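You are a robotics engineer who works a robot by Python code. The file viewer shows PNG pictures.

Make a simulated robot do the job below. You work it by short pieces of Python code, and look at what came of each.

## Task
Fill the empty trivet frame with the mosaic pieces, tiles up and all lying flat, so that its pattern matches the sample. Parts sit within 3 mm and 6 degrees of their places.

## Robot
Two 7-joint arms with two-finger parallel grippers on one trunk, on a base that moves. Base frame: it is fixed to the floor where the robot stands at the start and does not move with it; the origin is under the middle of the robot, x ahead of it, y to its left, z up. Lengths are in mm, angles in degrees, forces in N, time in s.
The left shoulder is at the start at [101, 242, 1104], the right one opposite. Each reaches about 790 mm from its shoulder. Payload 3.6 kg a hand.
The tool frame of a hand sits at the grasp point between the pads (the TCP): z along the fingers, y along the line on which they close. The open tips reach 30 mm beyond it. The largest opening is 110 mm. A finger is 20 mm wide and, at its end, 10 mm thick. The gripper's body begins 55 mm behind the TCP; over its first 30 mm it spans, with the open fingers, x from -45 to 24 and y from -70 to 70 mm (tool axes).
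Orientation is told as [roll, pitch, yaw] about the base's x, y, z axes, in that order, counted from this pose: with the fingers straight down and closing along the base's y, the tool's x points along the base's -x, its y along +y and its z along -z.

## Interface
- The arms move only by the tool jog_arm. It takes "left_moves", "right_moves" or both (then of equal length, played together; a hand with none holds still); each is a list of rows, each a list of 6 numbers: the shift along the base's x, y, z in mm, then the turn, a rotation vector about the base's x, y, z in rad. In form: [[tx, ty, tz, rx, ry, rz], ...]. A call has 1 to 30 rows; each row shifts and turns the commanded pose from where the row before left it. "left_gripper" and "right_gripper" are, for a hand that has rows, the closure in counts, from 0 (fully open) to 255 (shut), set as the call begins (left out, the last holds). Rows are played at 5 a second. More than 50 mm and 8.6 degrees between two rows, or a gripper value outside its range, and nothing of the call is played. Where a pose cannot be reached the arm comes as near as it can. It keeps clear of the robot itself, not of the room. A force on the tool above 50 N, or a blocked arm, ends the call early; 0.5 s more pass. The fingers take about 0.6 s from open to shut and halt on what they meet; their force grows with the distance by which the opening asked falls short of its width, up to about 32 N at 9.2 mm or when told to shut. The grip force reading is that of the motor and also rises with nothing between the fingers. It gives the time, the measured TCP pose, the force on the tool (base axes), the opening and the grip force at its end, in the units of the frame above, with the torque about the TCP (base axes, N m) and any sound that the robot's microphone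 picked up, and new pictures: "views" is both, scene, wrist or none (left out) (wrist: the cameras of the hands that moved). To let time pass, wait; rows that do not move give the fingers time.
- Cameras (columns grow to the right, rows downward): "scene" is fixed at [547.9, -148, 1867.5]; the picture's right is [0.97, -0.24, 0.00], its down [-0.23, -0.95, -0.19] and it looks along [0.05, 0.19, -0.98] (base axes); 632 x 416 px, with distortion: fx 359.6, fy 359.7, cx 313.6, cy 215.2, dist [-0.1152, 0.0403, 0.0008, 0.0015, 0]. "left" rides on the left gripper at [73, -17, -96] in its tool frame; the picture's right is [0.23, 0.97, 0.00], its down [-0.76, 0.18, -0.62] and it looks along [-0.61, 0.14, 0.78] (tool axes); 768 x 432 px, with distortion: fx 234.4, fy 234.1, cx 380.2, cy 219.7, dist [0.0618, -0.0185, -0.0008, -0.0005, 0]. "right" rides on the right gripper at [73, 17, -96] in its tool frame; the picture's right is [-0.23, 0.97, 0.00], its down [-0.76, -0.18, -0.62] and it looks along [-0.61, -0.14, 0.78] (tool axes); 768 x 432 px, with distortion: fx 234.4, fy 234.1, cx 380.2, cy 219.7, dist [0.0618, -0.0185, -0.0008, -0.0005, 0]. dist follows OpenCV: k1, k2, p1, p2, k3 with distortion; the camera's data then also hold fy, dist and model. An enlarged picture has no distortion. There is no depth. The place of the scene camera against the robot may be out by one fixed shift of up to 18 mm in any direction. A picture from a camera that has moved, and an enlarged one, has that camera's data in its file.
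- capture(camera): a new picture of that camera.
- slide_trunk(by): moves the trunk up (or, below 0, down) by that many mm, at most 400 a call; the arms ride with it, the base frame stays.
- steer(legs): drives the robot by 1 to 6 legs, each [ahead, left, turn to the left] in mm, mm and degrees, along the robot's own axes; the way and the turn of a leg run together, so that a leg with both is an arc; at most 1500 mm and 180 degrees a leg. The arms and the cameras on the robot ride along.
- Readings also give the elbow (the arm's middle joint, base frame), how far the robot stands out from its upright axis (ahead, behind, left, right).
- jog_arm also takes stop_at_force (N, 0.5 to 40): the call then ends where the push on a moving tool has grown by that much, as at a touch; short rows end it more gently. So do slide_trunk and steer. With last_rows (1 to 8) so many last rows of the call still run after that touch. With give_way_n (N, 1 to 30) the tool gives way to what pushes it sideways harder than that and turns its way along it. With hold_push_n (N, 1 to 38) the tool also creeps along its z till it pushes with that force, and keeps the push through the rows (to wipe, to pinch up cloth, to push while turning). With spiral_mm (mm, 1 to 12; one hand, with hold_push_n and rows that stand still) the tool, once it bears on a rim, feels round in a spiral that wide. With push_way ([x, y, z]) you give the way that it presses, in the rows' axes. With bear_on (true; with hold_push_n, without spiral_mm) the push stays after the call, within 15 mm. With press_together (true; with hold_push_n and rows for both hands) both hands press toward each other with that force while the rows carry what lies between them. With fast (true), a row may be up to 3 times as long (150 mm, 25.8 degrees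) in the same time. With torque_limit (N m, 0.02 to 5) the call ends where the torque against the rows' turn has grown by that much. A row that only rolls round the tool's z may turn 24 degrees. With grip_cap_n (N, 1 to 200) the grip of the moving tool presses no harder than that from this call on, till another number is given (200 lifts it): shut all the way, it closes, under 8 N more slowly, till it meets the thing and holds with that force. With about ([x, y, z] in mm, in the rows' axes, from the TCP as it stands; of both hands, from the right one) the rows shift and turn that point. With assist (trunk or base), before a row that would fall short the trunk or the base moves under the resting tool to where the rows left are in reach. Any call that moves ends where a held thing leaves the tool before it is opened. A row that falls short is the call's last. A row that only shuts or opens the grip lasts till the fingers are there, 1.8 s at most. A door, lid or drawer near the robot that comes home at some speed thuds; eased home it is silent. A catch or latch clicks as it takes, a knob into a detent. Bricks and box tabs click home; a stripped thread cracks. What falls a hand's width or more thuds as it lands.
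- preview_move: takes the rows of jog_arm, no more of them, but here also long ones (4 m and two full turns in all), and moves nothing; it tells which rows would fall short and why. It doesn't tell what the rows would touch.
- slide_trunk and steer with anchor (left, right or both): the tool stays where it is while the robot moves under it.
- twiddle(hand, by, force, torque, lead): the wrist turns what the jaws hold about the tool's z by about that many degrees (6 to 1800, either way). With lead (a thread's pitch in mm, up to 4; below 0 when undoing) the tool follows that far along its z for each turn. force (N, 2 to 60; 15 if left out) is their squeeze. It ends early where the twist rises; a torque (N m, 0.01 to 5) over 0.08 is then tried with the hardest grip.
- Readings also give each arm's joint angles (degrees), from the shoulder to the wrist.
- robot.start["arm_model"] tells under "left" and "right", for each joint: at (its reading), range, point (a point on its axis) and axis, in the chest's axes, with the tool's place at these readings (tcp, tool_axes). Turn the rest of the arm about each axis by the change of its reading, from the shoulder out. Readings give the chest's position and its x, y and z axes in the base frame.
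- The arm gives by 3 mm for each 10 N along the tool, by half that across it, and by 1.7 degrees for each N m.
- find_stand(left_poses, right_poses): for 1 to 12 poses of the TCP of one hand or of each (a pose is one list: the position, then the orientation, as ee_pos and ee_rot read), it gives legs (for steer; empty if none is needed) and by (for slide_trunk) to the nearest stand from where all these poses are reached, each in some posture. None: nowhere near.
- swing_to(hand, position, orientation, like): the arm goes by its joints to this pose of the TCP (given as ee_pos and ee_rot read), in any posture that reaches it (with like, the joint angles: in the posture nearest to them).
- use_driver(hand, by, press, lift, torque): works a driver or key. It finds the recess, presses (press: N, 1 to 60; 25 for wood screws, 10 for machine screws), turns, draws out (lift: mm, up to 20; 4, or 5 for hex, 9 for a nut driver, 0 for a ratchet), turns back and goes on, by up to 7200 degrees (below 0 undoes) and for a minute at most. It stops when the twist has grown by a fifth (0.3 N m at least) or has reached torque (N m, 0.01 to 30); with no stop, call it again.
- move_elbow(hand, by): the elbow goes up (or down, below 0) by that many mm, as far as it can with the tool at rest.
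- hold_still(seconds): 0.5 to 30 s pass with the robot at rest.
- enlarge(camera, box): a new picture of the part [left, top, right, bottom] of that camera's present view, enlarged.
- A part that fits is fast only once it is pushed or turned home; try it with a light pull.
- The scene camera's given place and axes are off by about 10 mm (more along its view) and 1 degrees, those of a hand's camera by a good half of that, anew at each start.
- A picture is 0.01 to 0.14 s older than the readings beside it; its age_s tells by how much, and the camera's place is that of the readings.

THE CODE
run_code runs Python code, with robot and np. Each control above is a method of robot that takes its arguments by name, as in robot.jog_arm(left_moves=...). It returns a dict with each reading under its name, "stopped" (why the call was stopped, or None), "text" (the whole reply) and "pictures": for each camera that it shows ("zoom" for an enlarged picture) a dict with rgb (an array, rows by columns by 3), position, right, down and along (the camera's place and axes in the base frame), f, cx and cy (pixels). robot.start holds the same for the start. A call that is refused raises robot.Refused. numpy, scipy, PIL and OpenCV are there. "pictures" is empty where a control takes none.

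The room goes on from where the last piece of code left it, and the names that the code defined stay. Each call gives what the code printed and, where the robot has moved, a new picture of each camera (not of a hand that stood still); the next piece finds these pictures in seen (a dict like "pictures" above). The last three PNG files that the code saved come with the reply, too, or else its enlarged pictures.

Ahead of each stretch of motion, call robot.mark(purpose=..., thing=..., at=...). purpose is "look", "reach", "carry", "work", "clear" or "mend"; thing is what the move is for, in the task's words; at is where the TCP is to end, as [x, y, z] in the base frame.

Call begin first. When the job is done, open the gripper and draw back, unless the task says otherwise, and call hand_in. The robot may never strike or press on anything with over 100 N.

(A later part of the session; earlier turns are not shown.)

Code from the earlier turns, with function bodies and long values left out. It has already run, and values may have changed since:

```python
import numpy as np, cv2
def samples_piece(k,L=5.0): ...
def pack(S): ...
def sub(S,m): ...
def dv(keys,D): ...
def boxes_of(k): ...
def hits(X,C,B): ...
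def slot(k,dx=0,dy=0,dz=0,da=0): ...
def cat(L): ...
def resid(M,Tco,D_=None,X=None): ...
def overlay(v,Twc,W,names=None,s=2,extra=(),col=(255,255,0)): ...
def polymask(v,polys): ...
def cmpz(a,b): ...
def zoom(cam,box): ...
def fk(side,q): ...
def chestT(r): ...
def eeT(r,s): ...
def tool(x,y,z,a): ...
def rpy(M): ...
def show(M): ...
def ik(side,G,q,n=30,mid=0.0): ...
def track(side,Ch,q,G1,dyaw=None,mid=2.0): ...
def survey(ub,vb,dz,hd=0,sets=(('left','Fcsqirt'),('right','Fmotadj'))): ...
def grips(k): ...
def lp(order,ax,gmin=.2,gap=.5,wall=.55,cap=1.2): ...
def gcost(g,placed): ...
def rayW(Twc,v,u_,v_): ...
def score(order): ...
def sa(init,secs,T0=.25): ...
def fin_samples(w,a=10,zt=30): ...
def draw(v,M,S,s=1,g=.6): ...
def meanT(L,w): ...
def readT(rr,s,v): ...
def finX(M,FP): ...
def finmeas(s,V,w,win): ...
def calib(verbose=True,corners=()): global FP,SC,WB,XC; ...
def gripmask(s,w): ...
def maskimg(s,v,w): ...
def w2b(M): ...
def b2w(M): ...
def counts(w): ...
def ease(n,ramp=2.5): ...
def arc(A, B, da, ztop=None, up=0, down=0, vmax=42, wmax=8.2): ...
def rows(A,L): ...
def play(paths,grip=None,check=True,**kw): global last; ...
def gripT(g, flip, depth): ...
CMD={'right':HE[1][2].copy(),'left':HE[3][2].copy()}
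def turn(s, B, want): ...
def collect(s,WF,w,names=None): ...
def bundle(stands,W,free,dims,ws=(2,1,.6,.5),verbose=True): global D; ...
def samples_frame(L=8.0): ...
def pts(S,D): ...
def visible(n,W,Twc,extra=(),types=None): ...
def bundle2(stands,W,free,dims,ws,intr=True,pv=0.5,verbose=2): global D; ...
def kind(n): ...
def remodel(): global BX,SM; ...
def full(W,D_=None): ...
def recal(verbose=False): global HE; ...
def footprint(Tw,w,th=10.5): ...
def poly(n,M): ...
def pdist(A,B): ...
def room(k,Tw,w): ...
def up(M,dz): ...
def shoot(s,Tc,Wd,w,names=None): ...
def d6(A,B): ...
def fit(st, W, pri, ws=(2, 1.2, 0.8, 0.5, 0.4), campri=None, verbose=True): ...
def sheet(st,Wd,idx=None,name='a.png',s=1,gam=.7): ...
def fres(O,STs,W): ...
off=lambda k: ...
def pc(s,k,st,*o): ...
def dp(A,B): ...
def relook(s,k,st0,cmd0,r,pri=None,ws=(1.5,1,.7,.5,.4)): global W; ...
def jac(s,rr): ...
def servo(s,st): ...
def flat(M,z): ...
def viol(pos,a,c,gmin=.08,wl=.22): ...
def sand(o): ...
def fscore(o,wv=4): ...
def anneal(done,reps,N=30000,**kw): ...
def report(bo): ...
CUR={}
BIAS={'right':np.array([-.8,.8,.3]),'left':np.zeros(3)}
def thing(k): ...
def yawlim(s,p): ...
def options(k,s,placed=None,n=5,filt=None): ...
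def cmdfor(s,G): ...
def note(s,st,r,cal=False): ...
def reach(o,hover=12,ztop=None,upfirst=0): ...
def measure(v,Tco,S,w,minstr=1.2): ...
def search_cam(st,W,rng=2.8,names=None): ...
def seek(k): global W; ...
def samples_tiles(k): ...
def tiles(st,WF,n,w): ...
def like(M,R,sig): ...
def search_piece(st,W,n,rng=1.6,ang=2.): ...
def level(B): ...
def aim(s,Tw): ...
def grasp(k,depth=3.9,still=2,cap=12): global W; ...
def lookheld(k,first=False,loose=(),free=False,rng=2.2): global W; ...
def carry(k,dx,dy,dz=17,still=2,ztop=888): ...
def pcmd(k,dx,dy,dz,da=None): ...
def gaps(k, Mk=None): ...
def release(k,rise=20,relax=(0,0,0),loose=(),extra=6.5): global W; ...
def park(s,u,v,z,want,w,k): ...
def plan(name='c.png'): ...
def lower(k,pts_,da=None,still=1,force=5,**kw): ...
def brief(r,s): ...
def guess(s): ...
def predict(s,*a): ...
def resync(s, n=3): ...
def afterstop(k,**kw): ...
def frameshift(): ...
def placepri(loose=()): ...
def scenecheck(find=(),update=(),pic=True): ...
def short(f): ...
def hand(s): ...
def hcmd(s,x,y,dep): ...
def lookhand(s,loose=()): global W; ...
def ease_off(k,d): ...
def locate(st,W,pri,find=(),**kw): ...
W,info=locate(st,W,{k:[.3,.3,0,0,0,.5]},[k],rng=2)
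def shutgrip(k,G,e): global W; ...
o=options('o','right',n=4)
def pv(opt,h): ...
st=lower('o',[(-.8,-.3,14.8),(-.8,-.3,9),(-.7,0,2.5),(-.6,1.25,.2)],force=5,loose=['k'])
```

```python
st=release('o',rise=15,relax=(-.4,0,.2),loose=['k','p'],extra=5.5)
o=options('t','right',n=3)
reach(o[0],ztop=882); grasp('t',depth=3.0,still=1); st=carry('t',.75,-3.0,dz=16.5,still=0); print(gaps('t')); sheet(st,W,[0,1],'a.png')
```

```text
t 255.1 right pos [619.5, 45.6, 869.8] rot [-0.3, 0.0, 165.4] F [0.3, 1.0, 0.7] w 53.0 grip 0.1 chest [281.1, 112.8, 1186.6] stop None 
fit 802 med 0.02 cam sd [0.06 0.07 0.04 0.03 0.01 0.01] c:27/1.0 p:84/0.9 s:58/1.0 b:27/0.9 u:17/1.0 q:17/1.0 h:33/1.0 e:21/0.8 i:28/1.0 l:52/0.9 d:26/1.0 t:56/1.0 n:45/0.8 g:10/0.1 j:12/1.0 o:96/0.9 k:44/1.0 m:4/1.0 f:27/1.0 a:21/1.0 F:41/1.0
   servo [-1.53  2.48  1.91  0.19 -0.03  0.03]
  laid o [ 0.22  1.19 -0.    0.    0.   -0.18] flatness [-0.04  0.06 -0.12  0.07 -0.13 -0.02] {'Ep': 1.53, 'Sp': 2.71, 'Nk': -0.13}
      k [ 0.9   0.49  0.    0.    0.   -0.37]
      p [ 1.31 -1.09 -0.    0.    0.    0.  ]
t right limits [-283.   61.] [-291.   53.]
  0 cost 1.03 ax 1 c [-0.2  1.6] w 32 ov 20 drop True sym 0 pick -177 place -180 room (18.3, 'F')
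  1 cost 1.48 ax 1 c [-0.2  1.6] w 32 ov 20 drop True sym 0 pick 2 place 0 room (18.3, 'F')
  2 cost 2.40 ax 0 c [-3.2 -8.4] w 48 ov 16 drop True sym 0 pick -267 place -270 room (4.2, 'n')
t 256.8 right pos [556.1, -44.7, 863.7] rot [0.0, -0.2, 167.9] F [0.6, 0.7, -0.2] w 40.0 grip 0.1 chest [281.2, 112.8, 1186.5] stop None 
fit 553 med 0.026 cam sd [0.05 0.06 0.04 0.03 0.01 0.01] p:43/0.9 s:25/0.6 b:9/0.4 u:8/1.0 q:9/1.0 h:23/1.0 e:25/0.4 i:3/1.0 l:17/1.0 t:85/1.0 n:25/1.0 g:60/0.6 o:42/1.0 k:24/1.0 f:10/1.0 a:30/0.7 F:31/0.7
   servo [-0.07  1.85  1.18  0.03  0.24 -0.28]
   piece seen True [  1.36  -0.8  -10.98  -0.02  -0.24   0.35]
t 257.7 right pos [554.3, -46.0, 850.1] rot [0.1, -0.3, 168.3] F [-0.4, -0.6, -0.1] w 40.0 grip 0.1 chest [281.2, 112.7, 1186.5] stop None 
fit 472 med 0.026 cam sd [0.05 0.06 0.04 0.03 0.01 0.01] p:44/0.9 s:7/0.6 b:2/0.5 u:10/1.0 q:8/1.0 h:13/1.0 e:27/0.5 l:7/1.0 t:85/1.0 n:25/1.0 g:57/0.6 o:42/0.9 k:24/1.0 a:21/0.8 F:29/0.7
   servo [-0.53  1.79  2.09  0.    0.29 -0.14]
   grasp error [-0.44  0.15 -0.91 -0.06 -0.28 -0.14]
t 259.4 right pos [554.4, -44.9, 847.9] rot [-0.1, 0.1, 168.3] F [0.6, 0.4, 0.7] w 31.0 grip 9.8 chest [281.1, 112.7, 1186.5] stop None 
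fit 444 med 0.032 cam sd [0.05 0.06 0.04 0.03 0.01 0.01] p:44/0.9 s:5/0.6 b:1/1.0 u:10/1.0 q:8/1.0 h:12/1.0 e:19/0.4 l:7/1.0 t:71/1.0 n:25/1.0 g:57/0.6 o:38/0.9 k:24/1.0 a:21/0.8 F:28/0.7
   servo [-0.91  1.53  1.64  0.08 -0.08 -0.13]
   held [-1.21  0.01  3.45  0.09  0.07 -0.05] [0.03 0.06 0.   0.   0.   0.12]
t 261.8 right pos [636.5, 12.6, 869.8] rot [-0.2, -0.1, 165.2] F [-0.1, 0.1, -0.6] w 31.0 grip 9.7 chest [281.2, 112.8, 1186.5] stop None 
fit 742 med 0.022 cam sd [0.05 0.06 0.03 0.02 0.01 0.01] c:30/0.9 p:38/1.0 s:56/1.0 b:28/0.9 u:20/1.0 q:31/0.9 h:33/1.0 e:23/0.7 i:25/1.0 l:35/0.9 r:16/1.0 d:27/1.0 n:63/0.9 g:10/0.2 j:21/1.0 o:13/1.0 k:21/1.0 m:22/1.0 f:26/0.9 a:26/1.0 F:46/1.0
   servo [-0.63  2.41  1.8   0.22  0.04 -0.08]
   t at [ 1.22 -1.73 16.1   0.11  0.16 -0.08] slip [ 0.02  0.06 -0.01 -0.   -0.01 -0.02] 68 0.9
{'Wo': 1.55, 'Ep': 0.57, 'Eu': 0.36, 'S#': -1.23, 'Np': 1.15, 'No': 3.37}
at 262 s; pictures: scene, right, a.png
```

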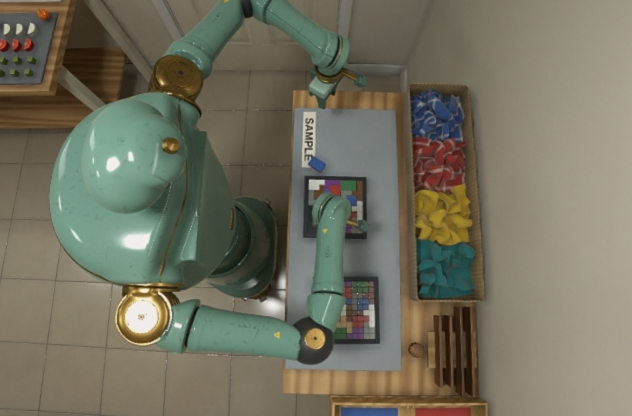

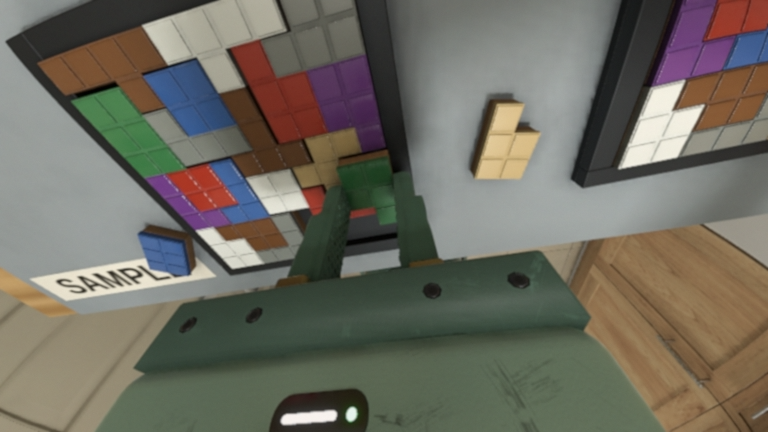

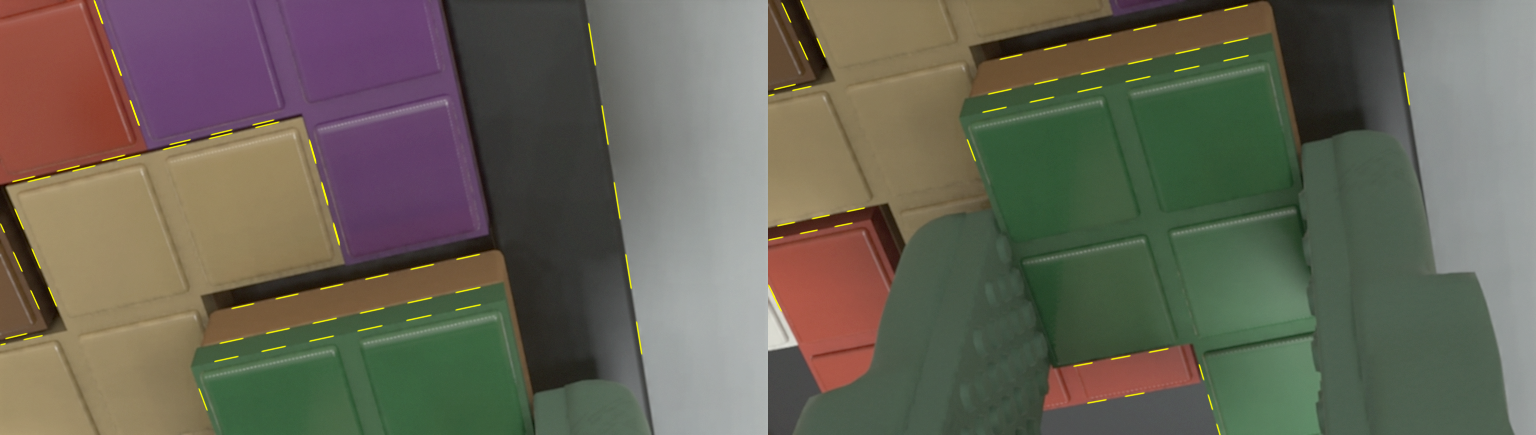

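```python
W['p']=W['F']@slot('p',1.3,-.2)
st=lower('t',[(.6,-1.9,14.5),(.6,-1.9,10.8),(.6,-1.0,10.5),(.65,.6,10.4)],force=5,loose=['p'])
```

```text
t 263.1 right pos [634.4, 15.0, 864.3] rot [-0.2, -0.1, 165.2] F [0.4, -0.5, 0.6] w 31.0 grip 9.9 chest [281.2, 112.8, 1186.5] stop None 
fit 721 med 0.022 cam sd [0.05 0.07 0.03 0.02 0.01 0.01] c:29/0.9 p:45/1.0 s:56/1.0 b:29/0.9 u:26/1.0 q:31/0.9 h:32/1.0 e:22/0.7 i:25/1.0 l:34/0.9 r:16/1.0 d:27/1.0 n:62/0.9 g:9/0.2 j:21/1.0 o:12/1.0 k:21/1.0 m:19/1.0 f:24/0.9 a:26/1.0 F:40/1.0
   servo [-1.53  1.84  1.89  0.21  0.04 -0.08]
   t at [-0.07 -0.19 10.51  0.1   0.16 -0.08] slip [ 0.01  0.03 -0.   -0.   -0.02  0.02] 68 0.96
      p [ 1.3  -0.85 -0.   -0.   -0.   -0.2 ]
   miss [-0.72 -0.79  0.11] {'Wo': 0.27, 'Ep': 1.79, 'Eu': 1.63, 'S#': 0.3, 'Np': -0.15, 'No': 1.83}
at 263 s; pictures: scene, right, a.png
```

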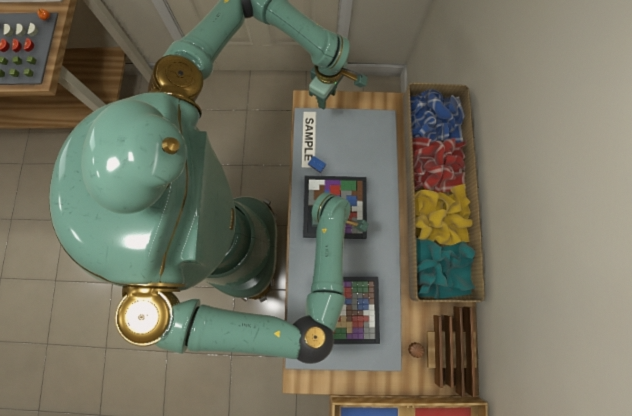

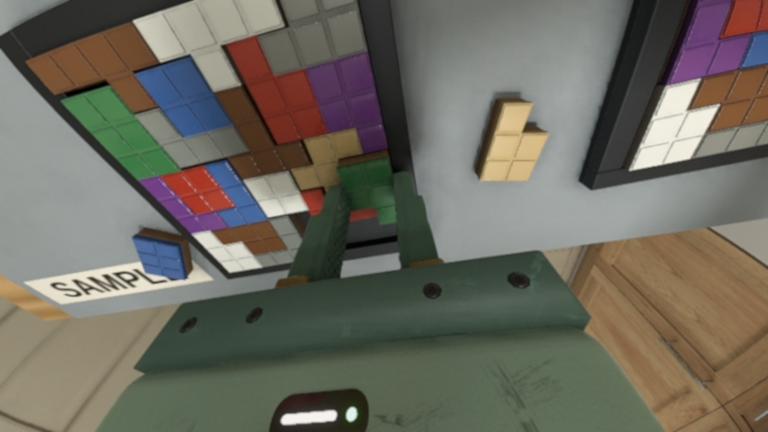

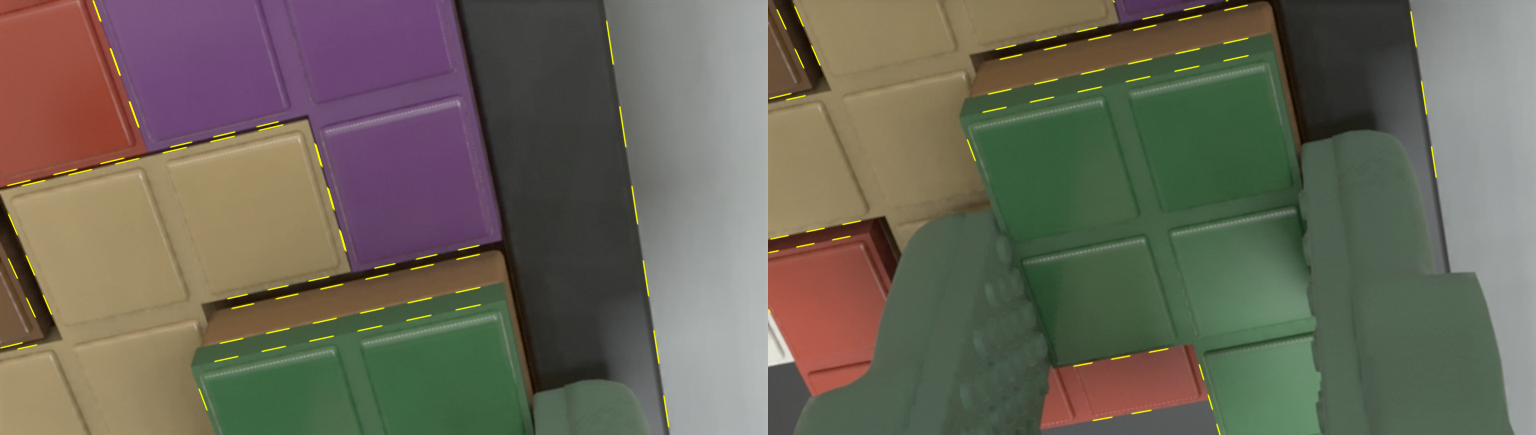

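```python
W['p']=W['F']@slot('p',1.3,0)
st=lower('t',[(.6,.8,10.4),(.8,.8,9.5),(.9,.7,7),(1.05,.2,5.1)],force=5,loose=['p'])
```

```text
t 264.3 right pos [636.9, 15.2, 859.3] rot [-0.2, -0.2, 165.3] F [0.2, -0.3, -0.9] w 31.0 grip 9.7 chest [281.3, 112.8, 1186.5] stop None 
fit 712 med 0.022 cam sd [0.04 0.06 0.03 0.02 0.01 0.01] c:32/0.9 p:47/1.0 s:55/1.0 b:29/0.9 u:28/1.0 q:31/0.9 h:32/1.0 e:21/0.7 i:25/1.0 l:35/0.9 r:16/1.0 d:26/1.0 n:63/0.9 g:7/0.3 j:21/1.0 o:21/1.0 k:20/1.0 m:18/1.0 f:22/1.0 a:24/1.0 F:38/1.0
   servo [-1.18  1.47  2.07  0.23  0.04 -0.06]
   t at [ 1.48 -0.06  5.28  0.12  0.16 -0.06] slip [-0.02  0.1  -0.   -0.   -0.01  0.  ] 44 1.0
      p [ 1.35  0.42 -0.   -0.   -0.   -0.13]
   miss [ 0.43 -0.26  0.18] {'Wo': 1.82, 'Ep': 0.32, 'Eu': 0.09, 'S#': 0.44, 'Np': 0.99, 'No': 1.75}
at 264 s; pictures: scene, right, a.png
```

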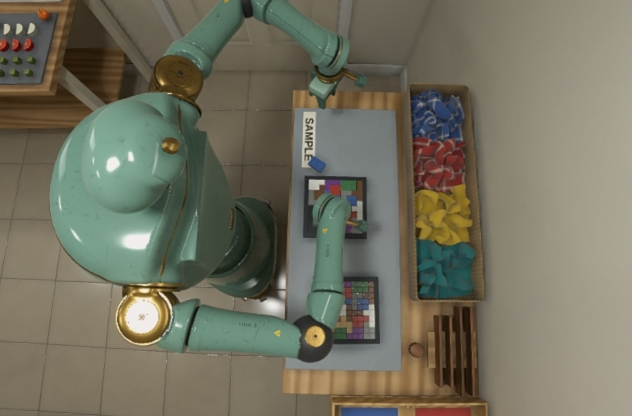

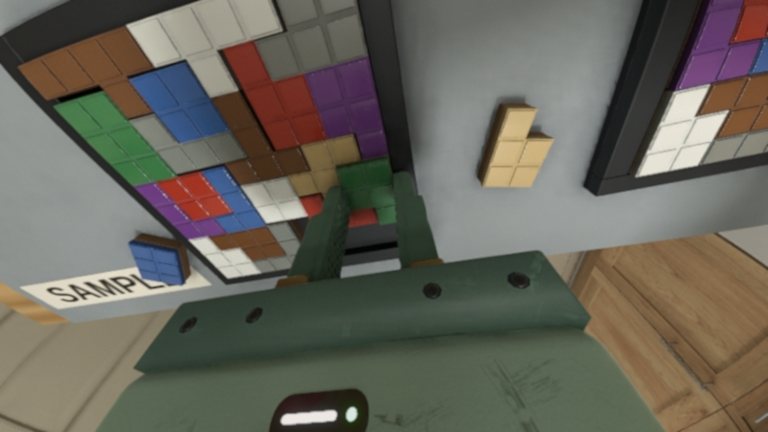

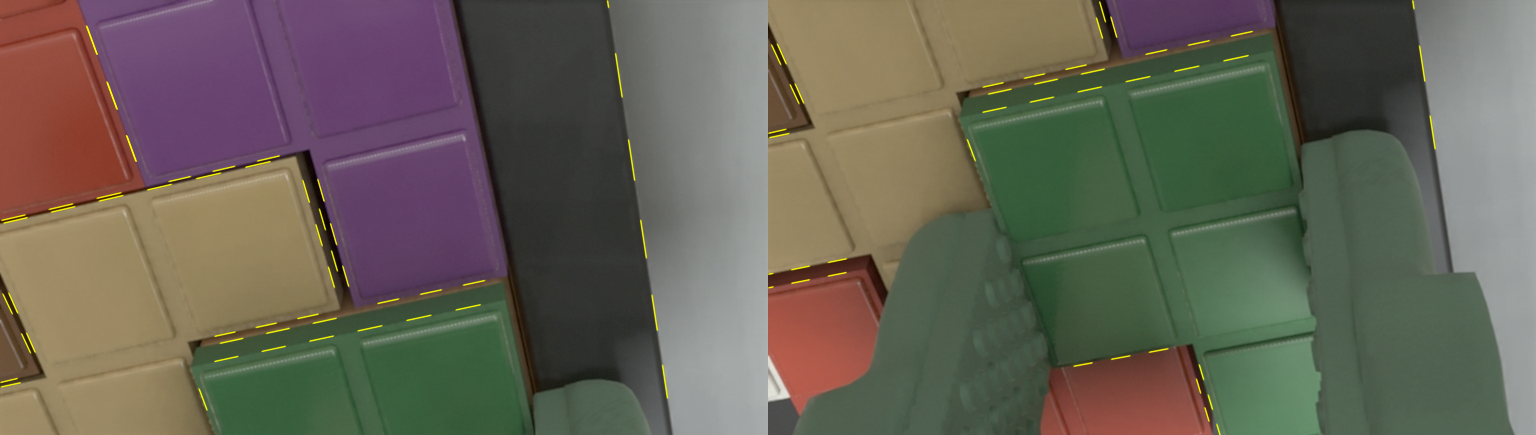

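```python
st=release('t',rise=15,loose=['o','p'],extra=5.5)
o=options('n','right',n=3)
reach(o[0],ztop=882); scenecheck(find='gaekopt')
```

```text
t 266.0 right pos [636.0, 16.0, 875.2] rot [-0.2, -0.3, 165.3] F [-0.7, -0.8, 0.0] w 37.5 grip 0.0 chest [281.2, 112.8, 1186.5] stop None 
fit 868 med 0.019 cam sd [0.05 0.06 0.03 0.02 0.01 0.01] c:27/1.0 p:69/1.0 s:53/1.0 b:29/0.9 u:24/1.0 q:31/0.9 h:33/1.0 e:21/0.7 i:25/1.0 l:38/0.9 r:16/1.0 d:29/1.0 t:46/0.9 n:57/0.8 g:5/0.0 j:22/1.0 o:49/0.9 k:26/1.0 m:20/1.0 f:28/0.9 a:23/1.0 F:54/1.0
   servo [-1.55  2.51  2.75  0.25  0.12 -0.05]
  laid t [ 1.62  0.02 -0.    0.    0.   -0.16] flatness [ 0.2  -0.08  0.3  -0.04 -0.07 -0.09] {'Wo': 1.97, 'Ep': 0.15, 'Eu': -0.04, 'S#': 0.48, 'Np': 0.96, 'No': 2.35}
      o [ 0.22  1.91 -0.    0.    0.   -0.14]
      p [ 1.34  0.43 -0.   -0.   -0.   -0.15]
n right limits [-295.   49.] [-284.   60.]
  0 cost 1.08 ax 1 c [ 0.2 -1.6] w 32 ov 20 drop True sym 0 pick -193 place -180 room (19.1, 'S')
  1 cost 1.47 ax 1 c [ 0.2 -1.6] w 32 ov 20 drop True sym 0 pick -13 place 0 room (19.1, 'S')
  2 cost 2.40 ax 0 c [3.2 1.4] w 48 ov 12 drop True sym 0 pick -103 place -90 room (33.9, 'S')
t 267.6 right pos [613.2, -73.2, 864.6] rot [0.0, 0.0, 152.1] F [-0.2, 0.0, 0.6] w 40.4 grip 0.1 chest [281.2, 112.7, 1186.5] stop None 
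fit 778 med 0.031 cam sd [0.04 0.06 0.02 0.02 0.01 0.01] c:30/0.4 p:36/1.0 s:1/1.0 b:30/0.5 u:24/1.0 q:26/0.9 h:27/0.7 e:10/0.7 i:24/0.9 l:35/0.8 r:29/0.9 d:25/0.8 t:17/0.8 n:104/0.9 g:11/0.5 j:24/0.8 o:11/1.0 k:21/1.0 m:27/1.0 f:27/0.7 a:3/1.0 F:30/0.5
   servo [-1.5   3.35  2.31 -0.04  0.    0.04]
   piece seen True [ -0.92  -1.76 -12.11  -0.04   0.02   0.09]
at 268 s; pictures: scene, right, c.png
```

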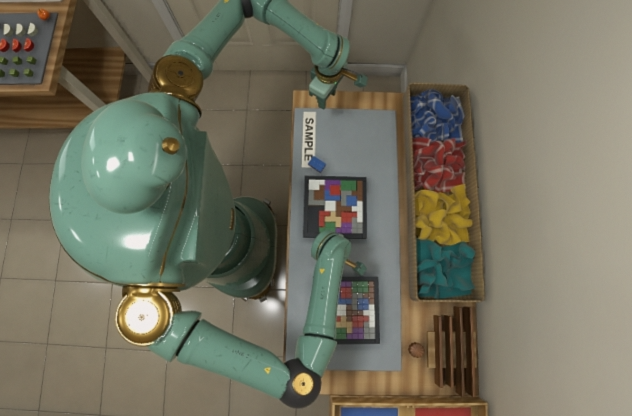

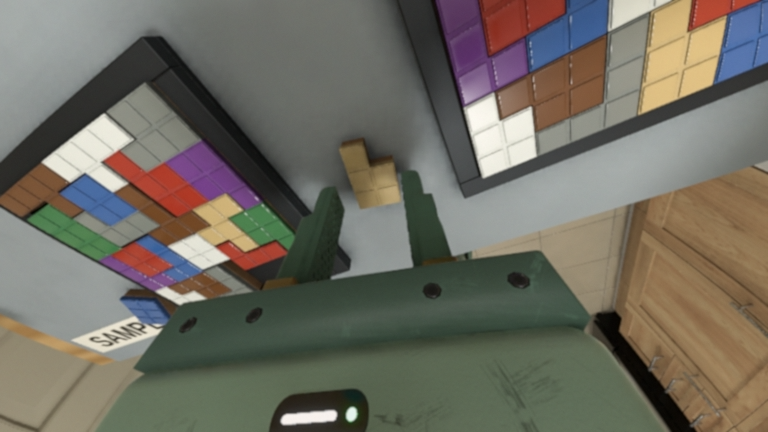

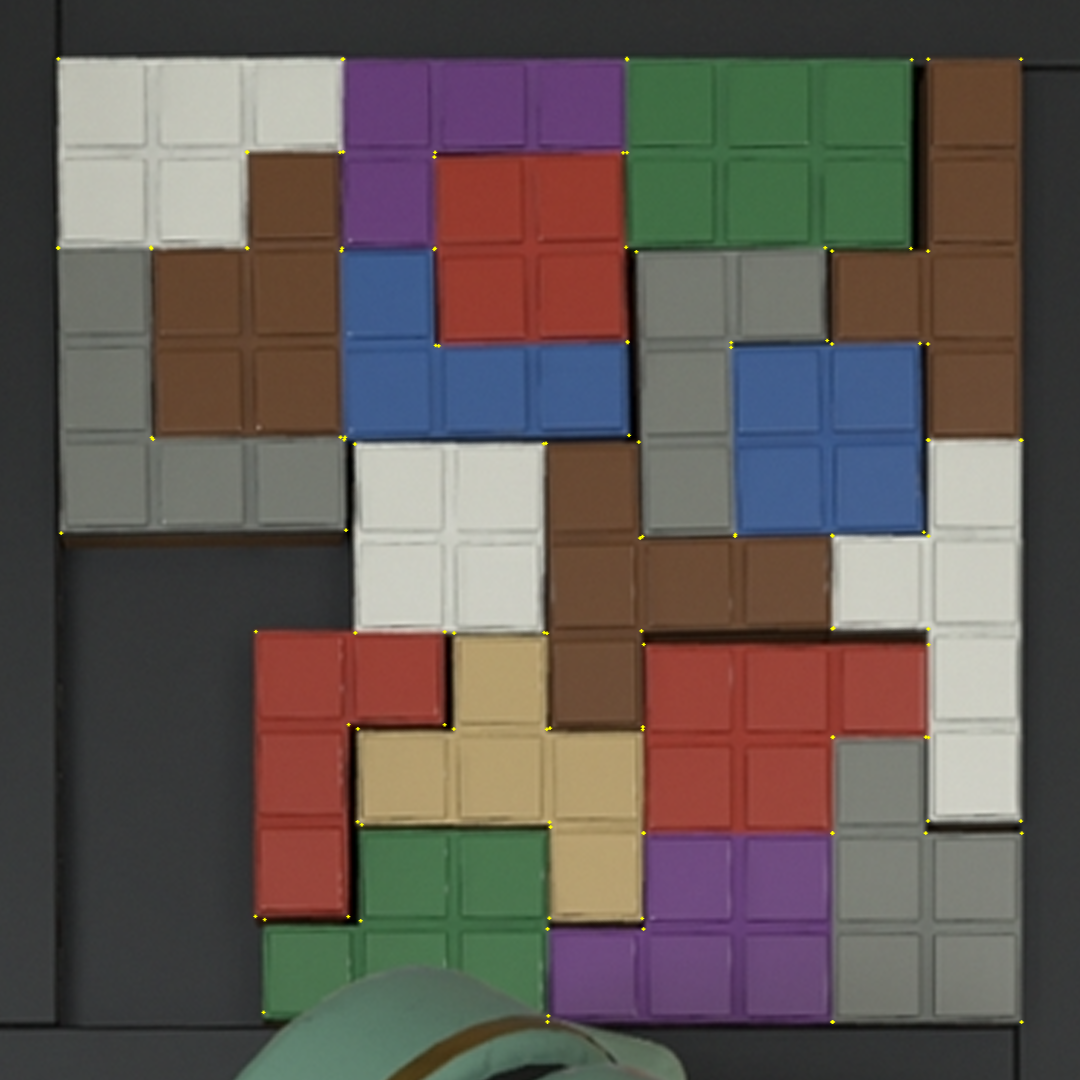

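```python
short(scenecheck)
res=scenecheck(find='gaekopt');print(type(res))
for n in 'gaekopt':print(n,off(n))
```

```text
dict stS 'T' binary_subscr copy|self call zoom 'scene' build_list (297, 172, 402, 241) list_extend call zoom 'scene' build_list (283, 174, 388, 243) list_extend call build_list 'scene' ('T', 'views', 'cam') call_kw s PLACED 'F' build_list + get_iter n swap build_map swap get_iter to L2 n, n W n binary_subscr map_add to L1 end_for pop_top Wp n set PLACED call s 'skip' store_subscr fit s, Wp build_map (1.5, 1, 0.7) build_list (1, 1, 0.5, 0.01, 0.01, 0.05) list_extend False ('ws', 'campri', 'verbose') call_kw pop_top set call s 'skip' store_subscr find get_iter to L4 n search_piece s, n Wp, n binary_subscr build_map n 1.5 2.5 call Wp, n store_subscr to L3 end_for pop_top fit s, Wp PLACED get_iter n swap build_map swap get_iter to L6 n, n build_list (0.3, 0.3, 0, 0, 0, 0.5) list_extend map_add to L5 end_for pop_top swap n (0.5, 0.5) 0.001 build_list 6 * False ('ws', 'campri', 'verbose') call_kw unpack_sequence W1, i update get_iter to L8 n, W1 n binary_subscr W n store_subscr to L7 end_for pop_top pic to_bool to L13 rectify s 'views' binary_subscr 1 binary_subscr inv s 'T' binary_subscr call W 'F' binary_subscr @ -90 90 -90 90 18 6 call im PLACED get_iter to L12 k poly k inv W 'F' binary_subscr call W1, k binary_subscr @ call get_iter to L11 p cv2 circle|self im tuple np round|self p 6 -6 build_list * 539.5 + 16 * call astype|self int call tolist|self call call 20 (255, 255, 0) -1 cv2 LINE_AA 4 call pop_top to L10 end_for pop_top to L9 end_for pop_top save im 'c.png' call pop_top PLACED get_iter k swap build_map swap get_iter to L15 k, k d6 W 'F' binary_subscr slot k call @ W1, k binary_subscr call build_list (0, 1, 5) list_extend binary_subscr round|self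 2 call tolist|self call map_add to L14 end_for pop_top swap k return_value swap pop_top swap n reraise swap pop_top swap n reraise swap pop_top swap k reraise
<class 'dict'>
g [-0.46  1.33  0.   -0.    0.    0.09]
a [-0.54  0.72  0.    0.    0.   -0.07]
e [-0.78  1.12  0.    0.    0.    0.61]
k [ 0.91  0.54  0.    0.    0.   -0.33]
o [ 0.22  1.91 -0.    0.    0.   -0.14]
p [ 1.34  0.43 -0.   -0.   -0.   -0.15]
t [ 1.62  0.02 -0.    0.    0.   -0.16]
at 268 s; pictures: c.png
```

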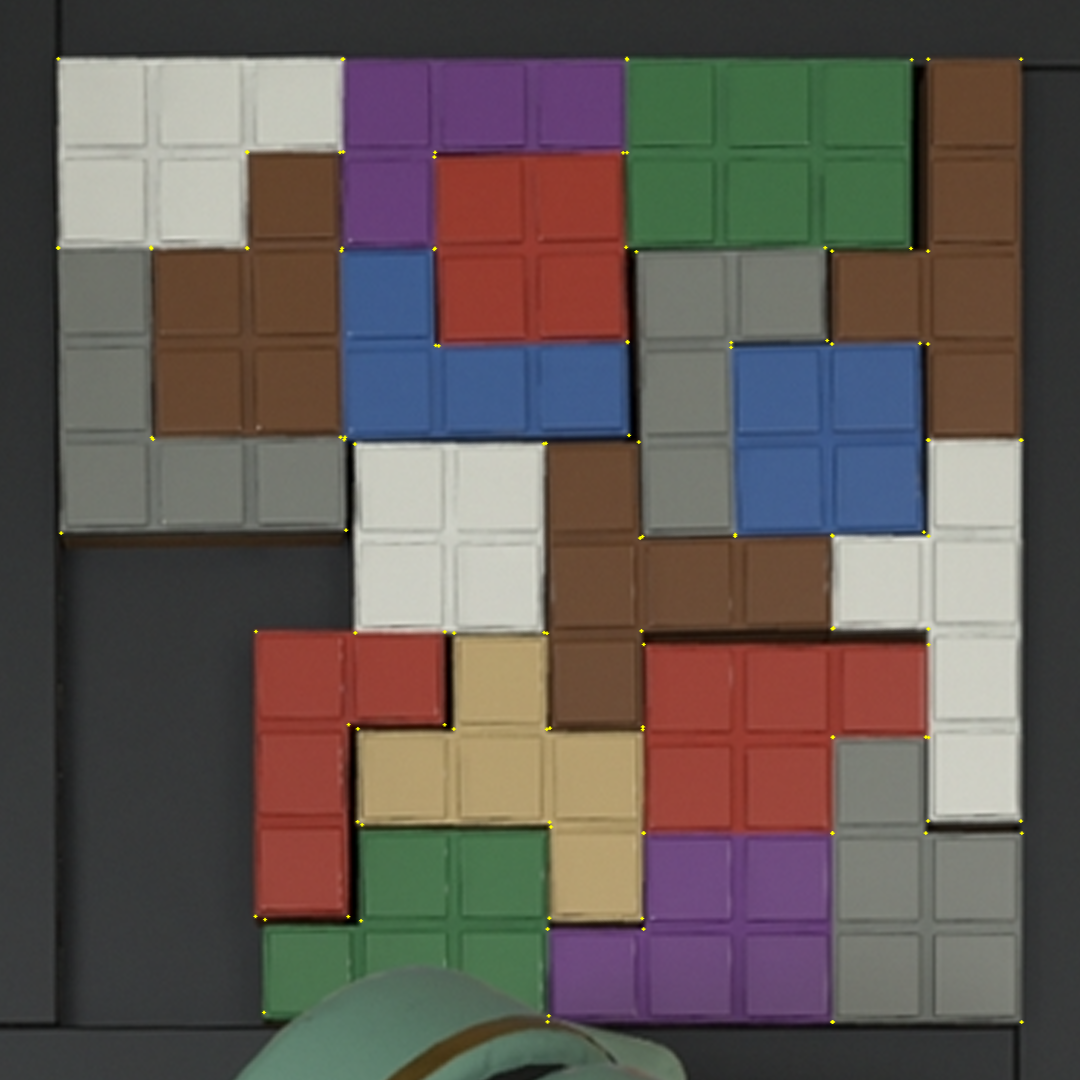

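```python
print(res)
res=scenecheck(find='go',update='go',pic=False)
W_=W['n'].copy();W['n']=W['F']@slot('n',0,1.2);print(gaps('n'));W['n']=W_
print(off('g'),off('o'))
```

```text
{'a': [-0.54, 0.45, -0.04], 'b': [-1.21, 0.34, -0.05], 'f': [-1.51, 0.45, 1.3], 'h': [-1.07, 0.75, 0.87], 'e': [-1.01, 0.84, 0.09], 'g': [-0.24, 1.06, 0.59], 'c': [-1.84, 0.42, -0.23], 'i': [0.23, 0.56, 1.22], 'd': [0.42, 0.39, -0.05], 'j': [-0.08, 0.7, 1.21], 'm': [0.48, 0.9, -0.11], 'r': [0.55, -0.59, -0.05], 'u': [1.0, -0.59, -0.04], 'q': [1.02, -1.16, -0.04], 'l': [1.07, 0.61, 0.81], 'p': [1.37, 0.72, -0.15], 'k': [0.93, 0.28, 0.12], 'o': [0.36, 0.99, -0.09], 't': [1.9, 0.68, -0.68]}
{'W#': 0.52, 'Ek': 1.31, 'Eo': 0.87, 'So': 0.69, 'Ng': 0.19}
[-0.25  1.07  0.   -0.    0.    0.59] [ 0.36  0.99 -0.    0.    0.   -0.09]
at 268 s; pictures: 2026_zoom.png, 2027_zoom.png
```

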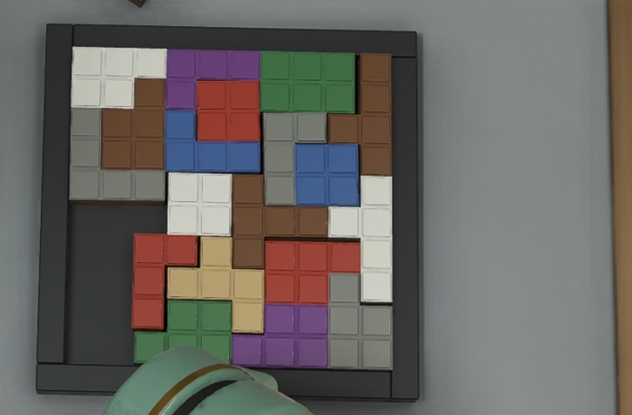

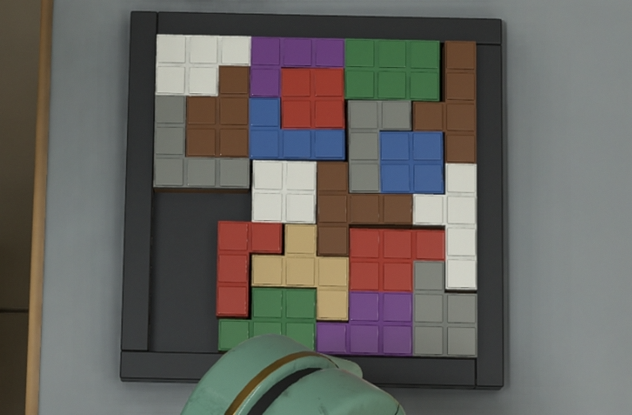

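```python
BIAS['right']=np.array([-1.2,2.2,2.1])
grasp('n',depth=3.0,still=1); st=carry('n',-18,-.3,dz=16.5,still=0); print(gaps('n'))
st=lookheld('n',loose=['o','g']); sheet(st,W,[0,1],'a.png')
```

```text
t 268.7 right pos [613.9, -74.3, 849.8] rot [0.0, 0.0, 152.1] F [-0.4, 0.3, -1.2] w 40.4 grip 0.0 chest [281.2, 112.8, 1186.5] stop None 
fit 709 med 0.032 cam sd [0.04 0.06 0.02 0.02 0.01 0.01] c:30/0.5 p:31/1.0 b:17/0.4 u:23/1.0 q:27/0.9 h:19/0.7 i:24/0.8 l:35/0.7 r:30/0.8 d:14/0.6 t:16/0.8 n:109/0.9 j:25/0.8 o:12/0.9 k:22/0.9 m:30/0.9 f:27/0.6 F:20/0.5
   servo [-1.81  2.26  1.69 -0.06 -0.03  0.  ]
   grasp error [ 0.22  1.11  0.62 -0.04  0.05  0.05]
t 270.4 right pos [613.8, -74.3, 850.9] rot [-0.1, -0.1, 152.1] F [0.4, 0.2, 0.9] w 30.8 grip 10.1 chest [281.1, 112.8, 1186.5] stop None 
fit 692 med 0.03 cam sd [0.04 0.06 0.02 0.02 0.01 0.01] c:30/0.5 p:32/1.0 b:18/0.4 u:22/1.0 q:25/0.9 h:21/0.7 i:24/0.8 l:34/0.7 r:30/0.8 d:16/0.7 t:18/0.8 n:82/0.8 g:1/1.0 j:25/0.8 o:14/0.9 k:23/0.9 m:29/0.9 f:27/0.6 F:22/0.4
   servo [-0.91  2.24  2.24  0.13 -0.02 -0.02]
   held [ 1.34 -0.07  2.46  0.12 -0.05  0.03] [0.03 0.05 0.   0.   0.   0.13]
t 273.1 right pos [596.7, 74.0, 871.4] rot [-0.1, -0.2, 165.3] F [-0.2, -0.7, -0.8] w 30.8 grip 9.7 chest [281.2, 112.8, 1186.5] stop None 
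fit 452 med 0.022 cam sd [0.08 0.12 0.07 0.05 0.02 0.02] c:7/1.0 p:23/1.0 s:54/1.0 b:27/0.9 u:3/1.0 h:30/1.0 e:38/0.7 i:22/0.9 l:15/1.0 t:18/1.0 g:59/1.0 o:49/0.9 k:23/1.0 f:21/1.0 a:31/1.0 F:26/1.0
   servo [-1.    0.68  2.23  0.16  0.12  0.08]
   n at [-17.5   -1.72  16.63  -0.     0.11   0.08] slip [ 0.02 -0.01  0.   -0.   -0.    0.  ] 82 0.83
{'W#': -17.0, 'Ek': 18.81, 'Eo': 18.23, 'So': -2.29, 'Ng': 3.3}
fit 455 med 0.018 cam sd [0.08 0.12 0.07 0.05 0.02 0.02] c:7/1.0 p:23/1.0 s:54/1.0 b:27/0.9 u:3/1.0 h:30/1.0 e:38/0.8 i:22/0.7 l:15/1.0 t:18/1.0 g:62/1.0 o:49/1.0 k:23/1.0 f:21/1.0 a:31/1.0 F:26/1.0
   servo [-0.99  0.7   2.26  0.16  0.14  0.07]
   n at [-17.5   -1.7   16.66  -0.     0.13   0.07] slip [ 0.02 -0.01  0.   -0.   -0.    0.01] 82 0.84
      o [ 0.22  1.17 -0.    0.   -0.   -0.11]
      g [-0.35  1.32  0.   -0.    0.    0.47]
at 273 s; pictures: scene, right, a.png
```

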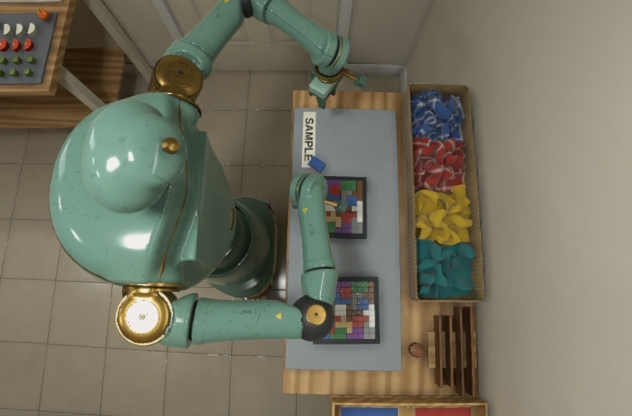

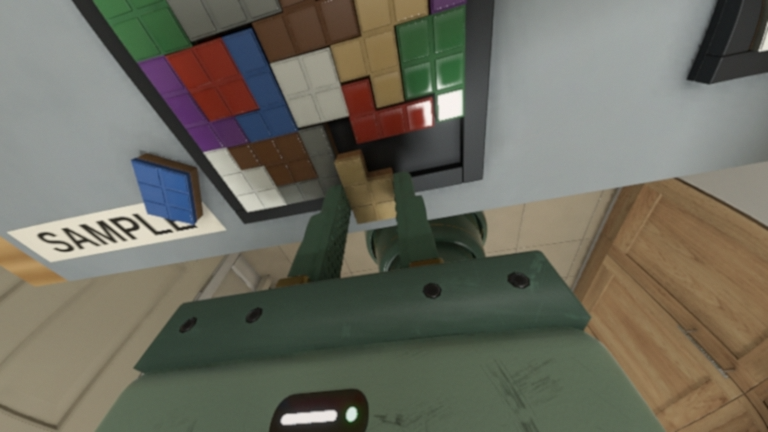

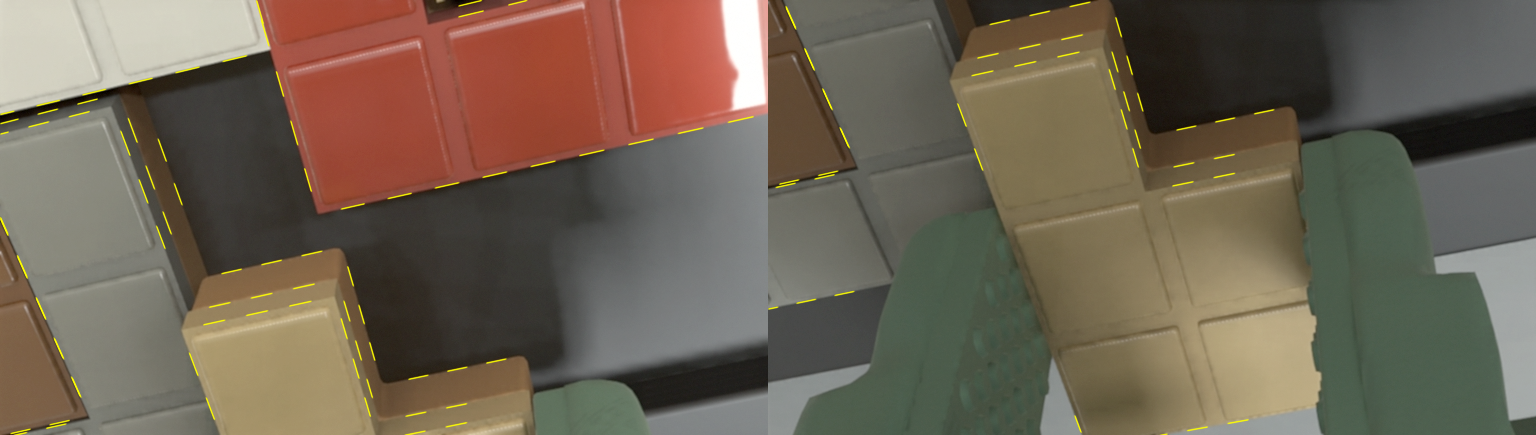

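```python
st=lower('n',[(-17.8,-1.0,14),(-17.8,-.3,10.9),(-17.6,1.4,10.5)],force=5)
```

```text
t 274.4 right pos [595.8, 77.4, 865.1] rot [0.1, -0.2, 165.3] F [0.0, -0.1, -1.3] w 30.8 grip 9.7 chest [281.2, 112.8, 1186.5] stop None 
fit 447 med 0.019 cam sd [0.11 0.12 0.07 0.05 0.03 0.02] c:13/0.8 p:22/1.0 s:56/1.0 b:28/0.9 u:2/1.0 h:30/1.0 e:40/0.8 i:20/0.8 l:15/1.0 t:20/1.0 g:50/1.0 o:51/0.9 k:23/1.0 f:22/1.0 a:29/1.0 F:26/1.0
   servo [-1.22  1.48  2.09  0.01  0.29  0.1 ]
   n at [-18.1    1.96  10.35  -0.18   0.23   0.1 ] slip [ 0.01 -0.01 -0.   -0.   -0.    0.01] 82 0.83
   miss [-0.5   0.56 -0.15] {'W#': -17.61, 'Ek': 19.42, 'Eo': 18.8, 'So': 1.29, 'Ng': -0.2}
at 274 s; pictures: scene, right, a.png
```

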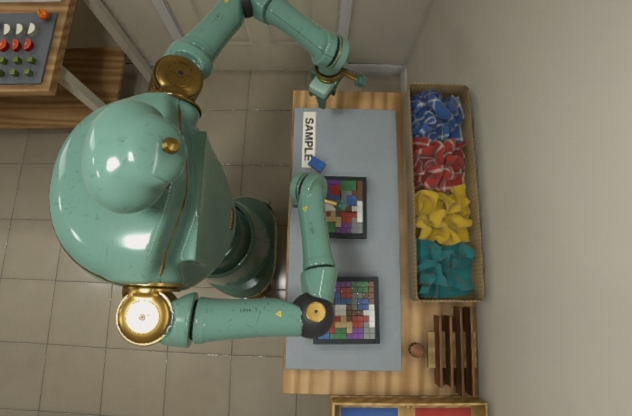

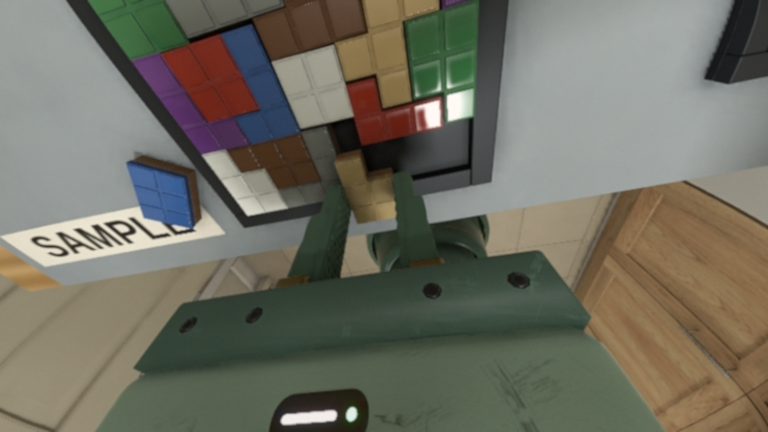

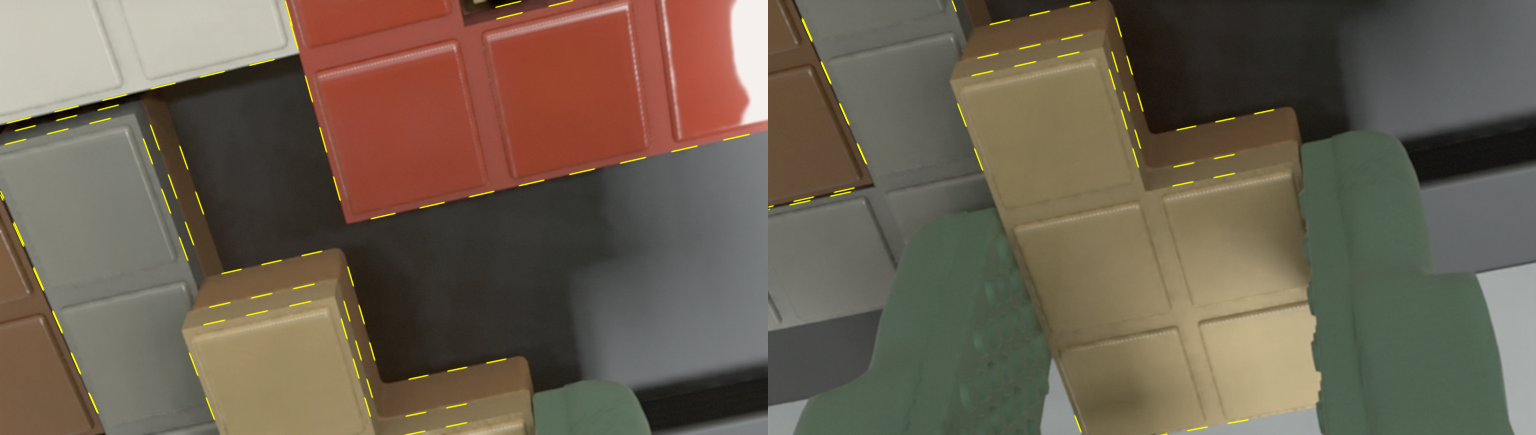

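```python
W['o']=W['F']@slot('o',.5,1.1)
st=lower('n',[(-14,1.6,10.5),(-9,1.5,10.5),(-4,1.4,10.5),(-.5,1.3,10.5),(1.0,1.3,10.5)],force=5,loose=['o'])
```

```text
t 275.8 right pos [614.1, 72.9, 863.5] rot [-0.4, -0.3, 165.4] F [-0.1, -0.6, -1.3] w 30.8 grip 9.3 chest [281.2, 112.8, 1186.5] stop None 
fit 470 med 0.022 cam sd [0.07 0.11 0.05 0.04 0.02 0.02] c:20/0.9 p:41/1.0 s:56/1.0 b:26/0.9 u:15/0.9 q:8/1.0 h:31/1.0 e:26/0.5 i:27/1.0 l:24/0.9 d:2/1.0 t:27/0.9 g:16/0.6 j:8/1.0 o:34/1.0 k:29/1.0 f:18/1.0 a:26/1.0 F:30/1.0
   servo [-0.94  1.76  1.89  0.47  0.22  0.17]
   n at [ 1.12  1.98 10.31  0.27  0.28  0.17] slip [-0.01  0.01  0.01  0.    0.   -0.06] 67 0.79
      o [ 0.46  1.1  -0.    0.   -0.   -0.17]
   miss [ 0.12  0.68 -0.19] {'W#': 1.59, 'Ek': 0.21, 'Eo': -0.2, 'So': 1.38, 'Ng': -0.22}
at 276 s; pictures: scene, right, a.png
```

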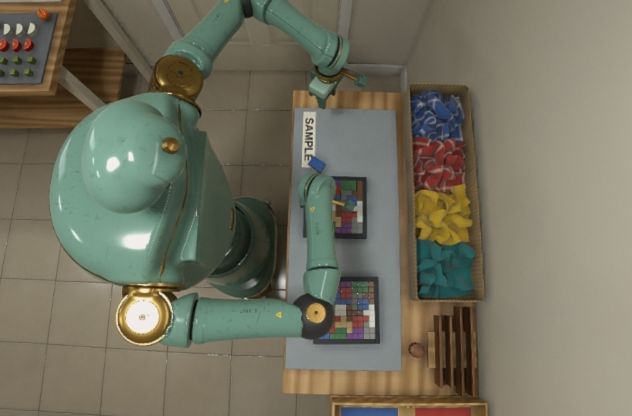

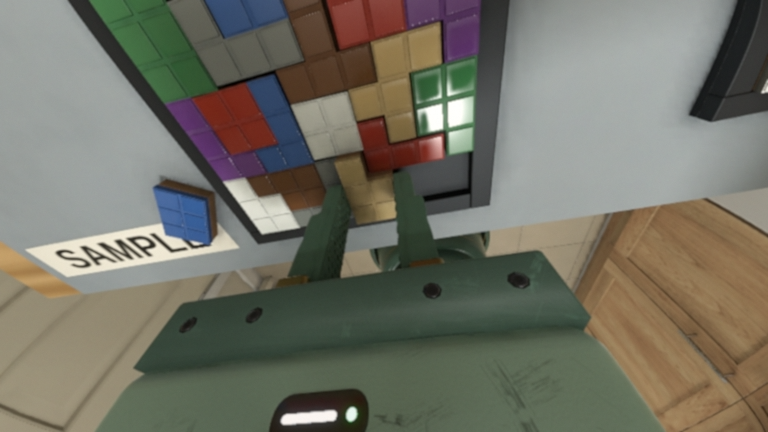

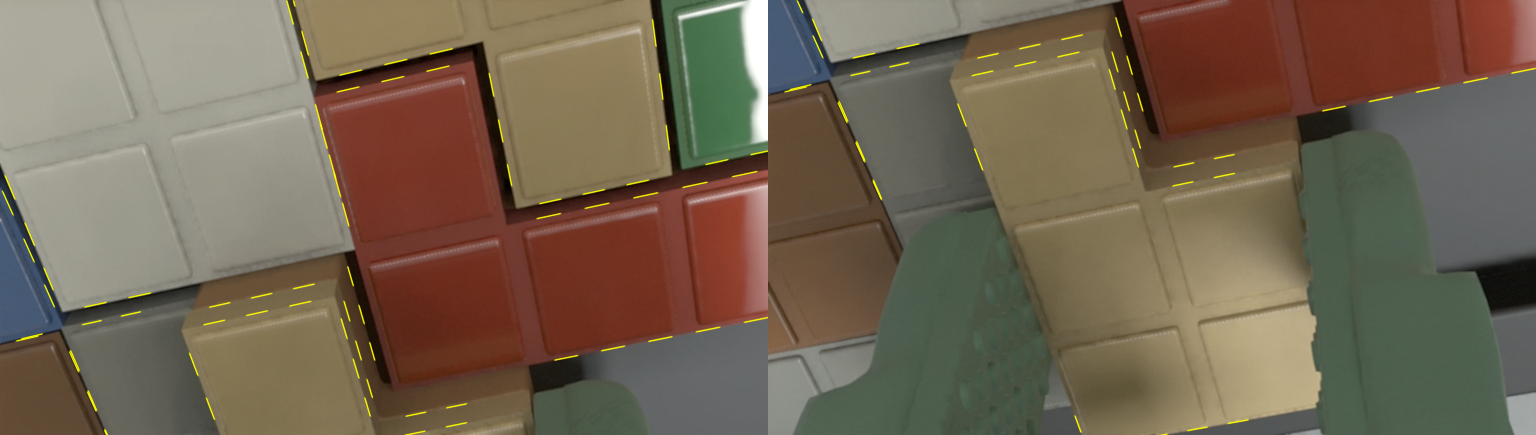

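```python
st=lower('n',[(.55,1.4,9.8),(.4,1.3,7),(.3,1.3,4.2)],force=5,loose=['o'])
```

```text
t 276.8 right pos [614.4, 71.6, 857.8] rot [-0.4, -0.3, 165.3] F [0.3, 0.2, -0.3] w 30.8 grip 9.5 chest [281.2, 112.9, 1186.5] stop None 
fit 469 med 0.018 cam sd [0.09 0.1  0.06 0.04 0.03 0.02] c:20/0.9 p:41/1.0 s:57/1.0 b:24/1.0 u:15/0.9 q:8/1.0 h:28/1.0 e:26/0.6 i:28/1.0 l:24/0.8 d:2/1.0 t:27/1.0 g:18/0.9 j:8/1.0 o:39/1.0 k:33/1.0 f:15/1.0 a:27/1.0 F:29/1.0
   servo [-0.44  1.53  1.25  0.45  0.24  0.12]
   n at [0.84 1.18 3.58 0.25 0.3  0.12] slip [-0.04  0.02  0.    0.    0.   -0.05] 45 1.0
      o [ 0.45  1.13 -0.    0.   -0.   -0.22]
   miss [ 0.54 -0.12 -0.62] {'W#': 1.33, 'Ek': 0.48, 'Eo': 0.09, 'So': 0.54, 'Ng': 0.52}
at 277 s; pictures: scene, right, a.png
```

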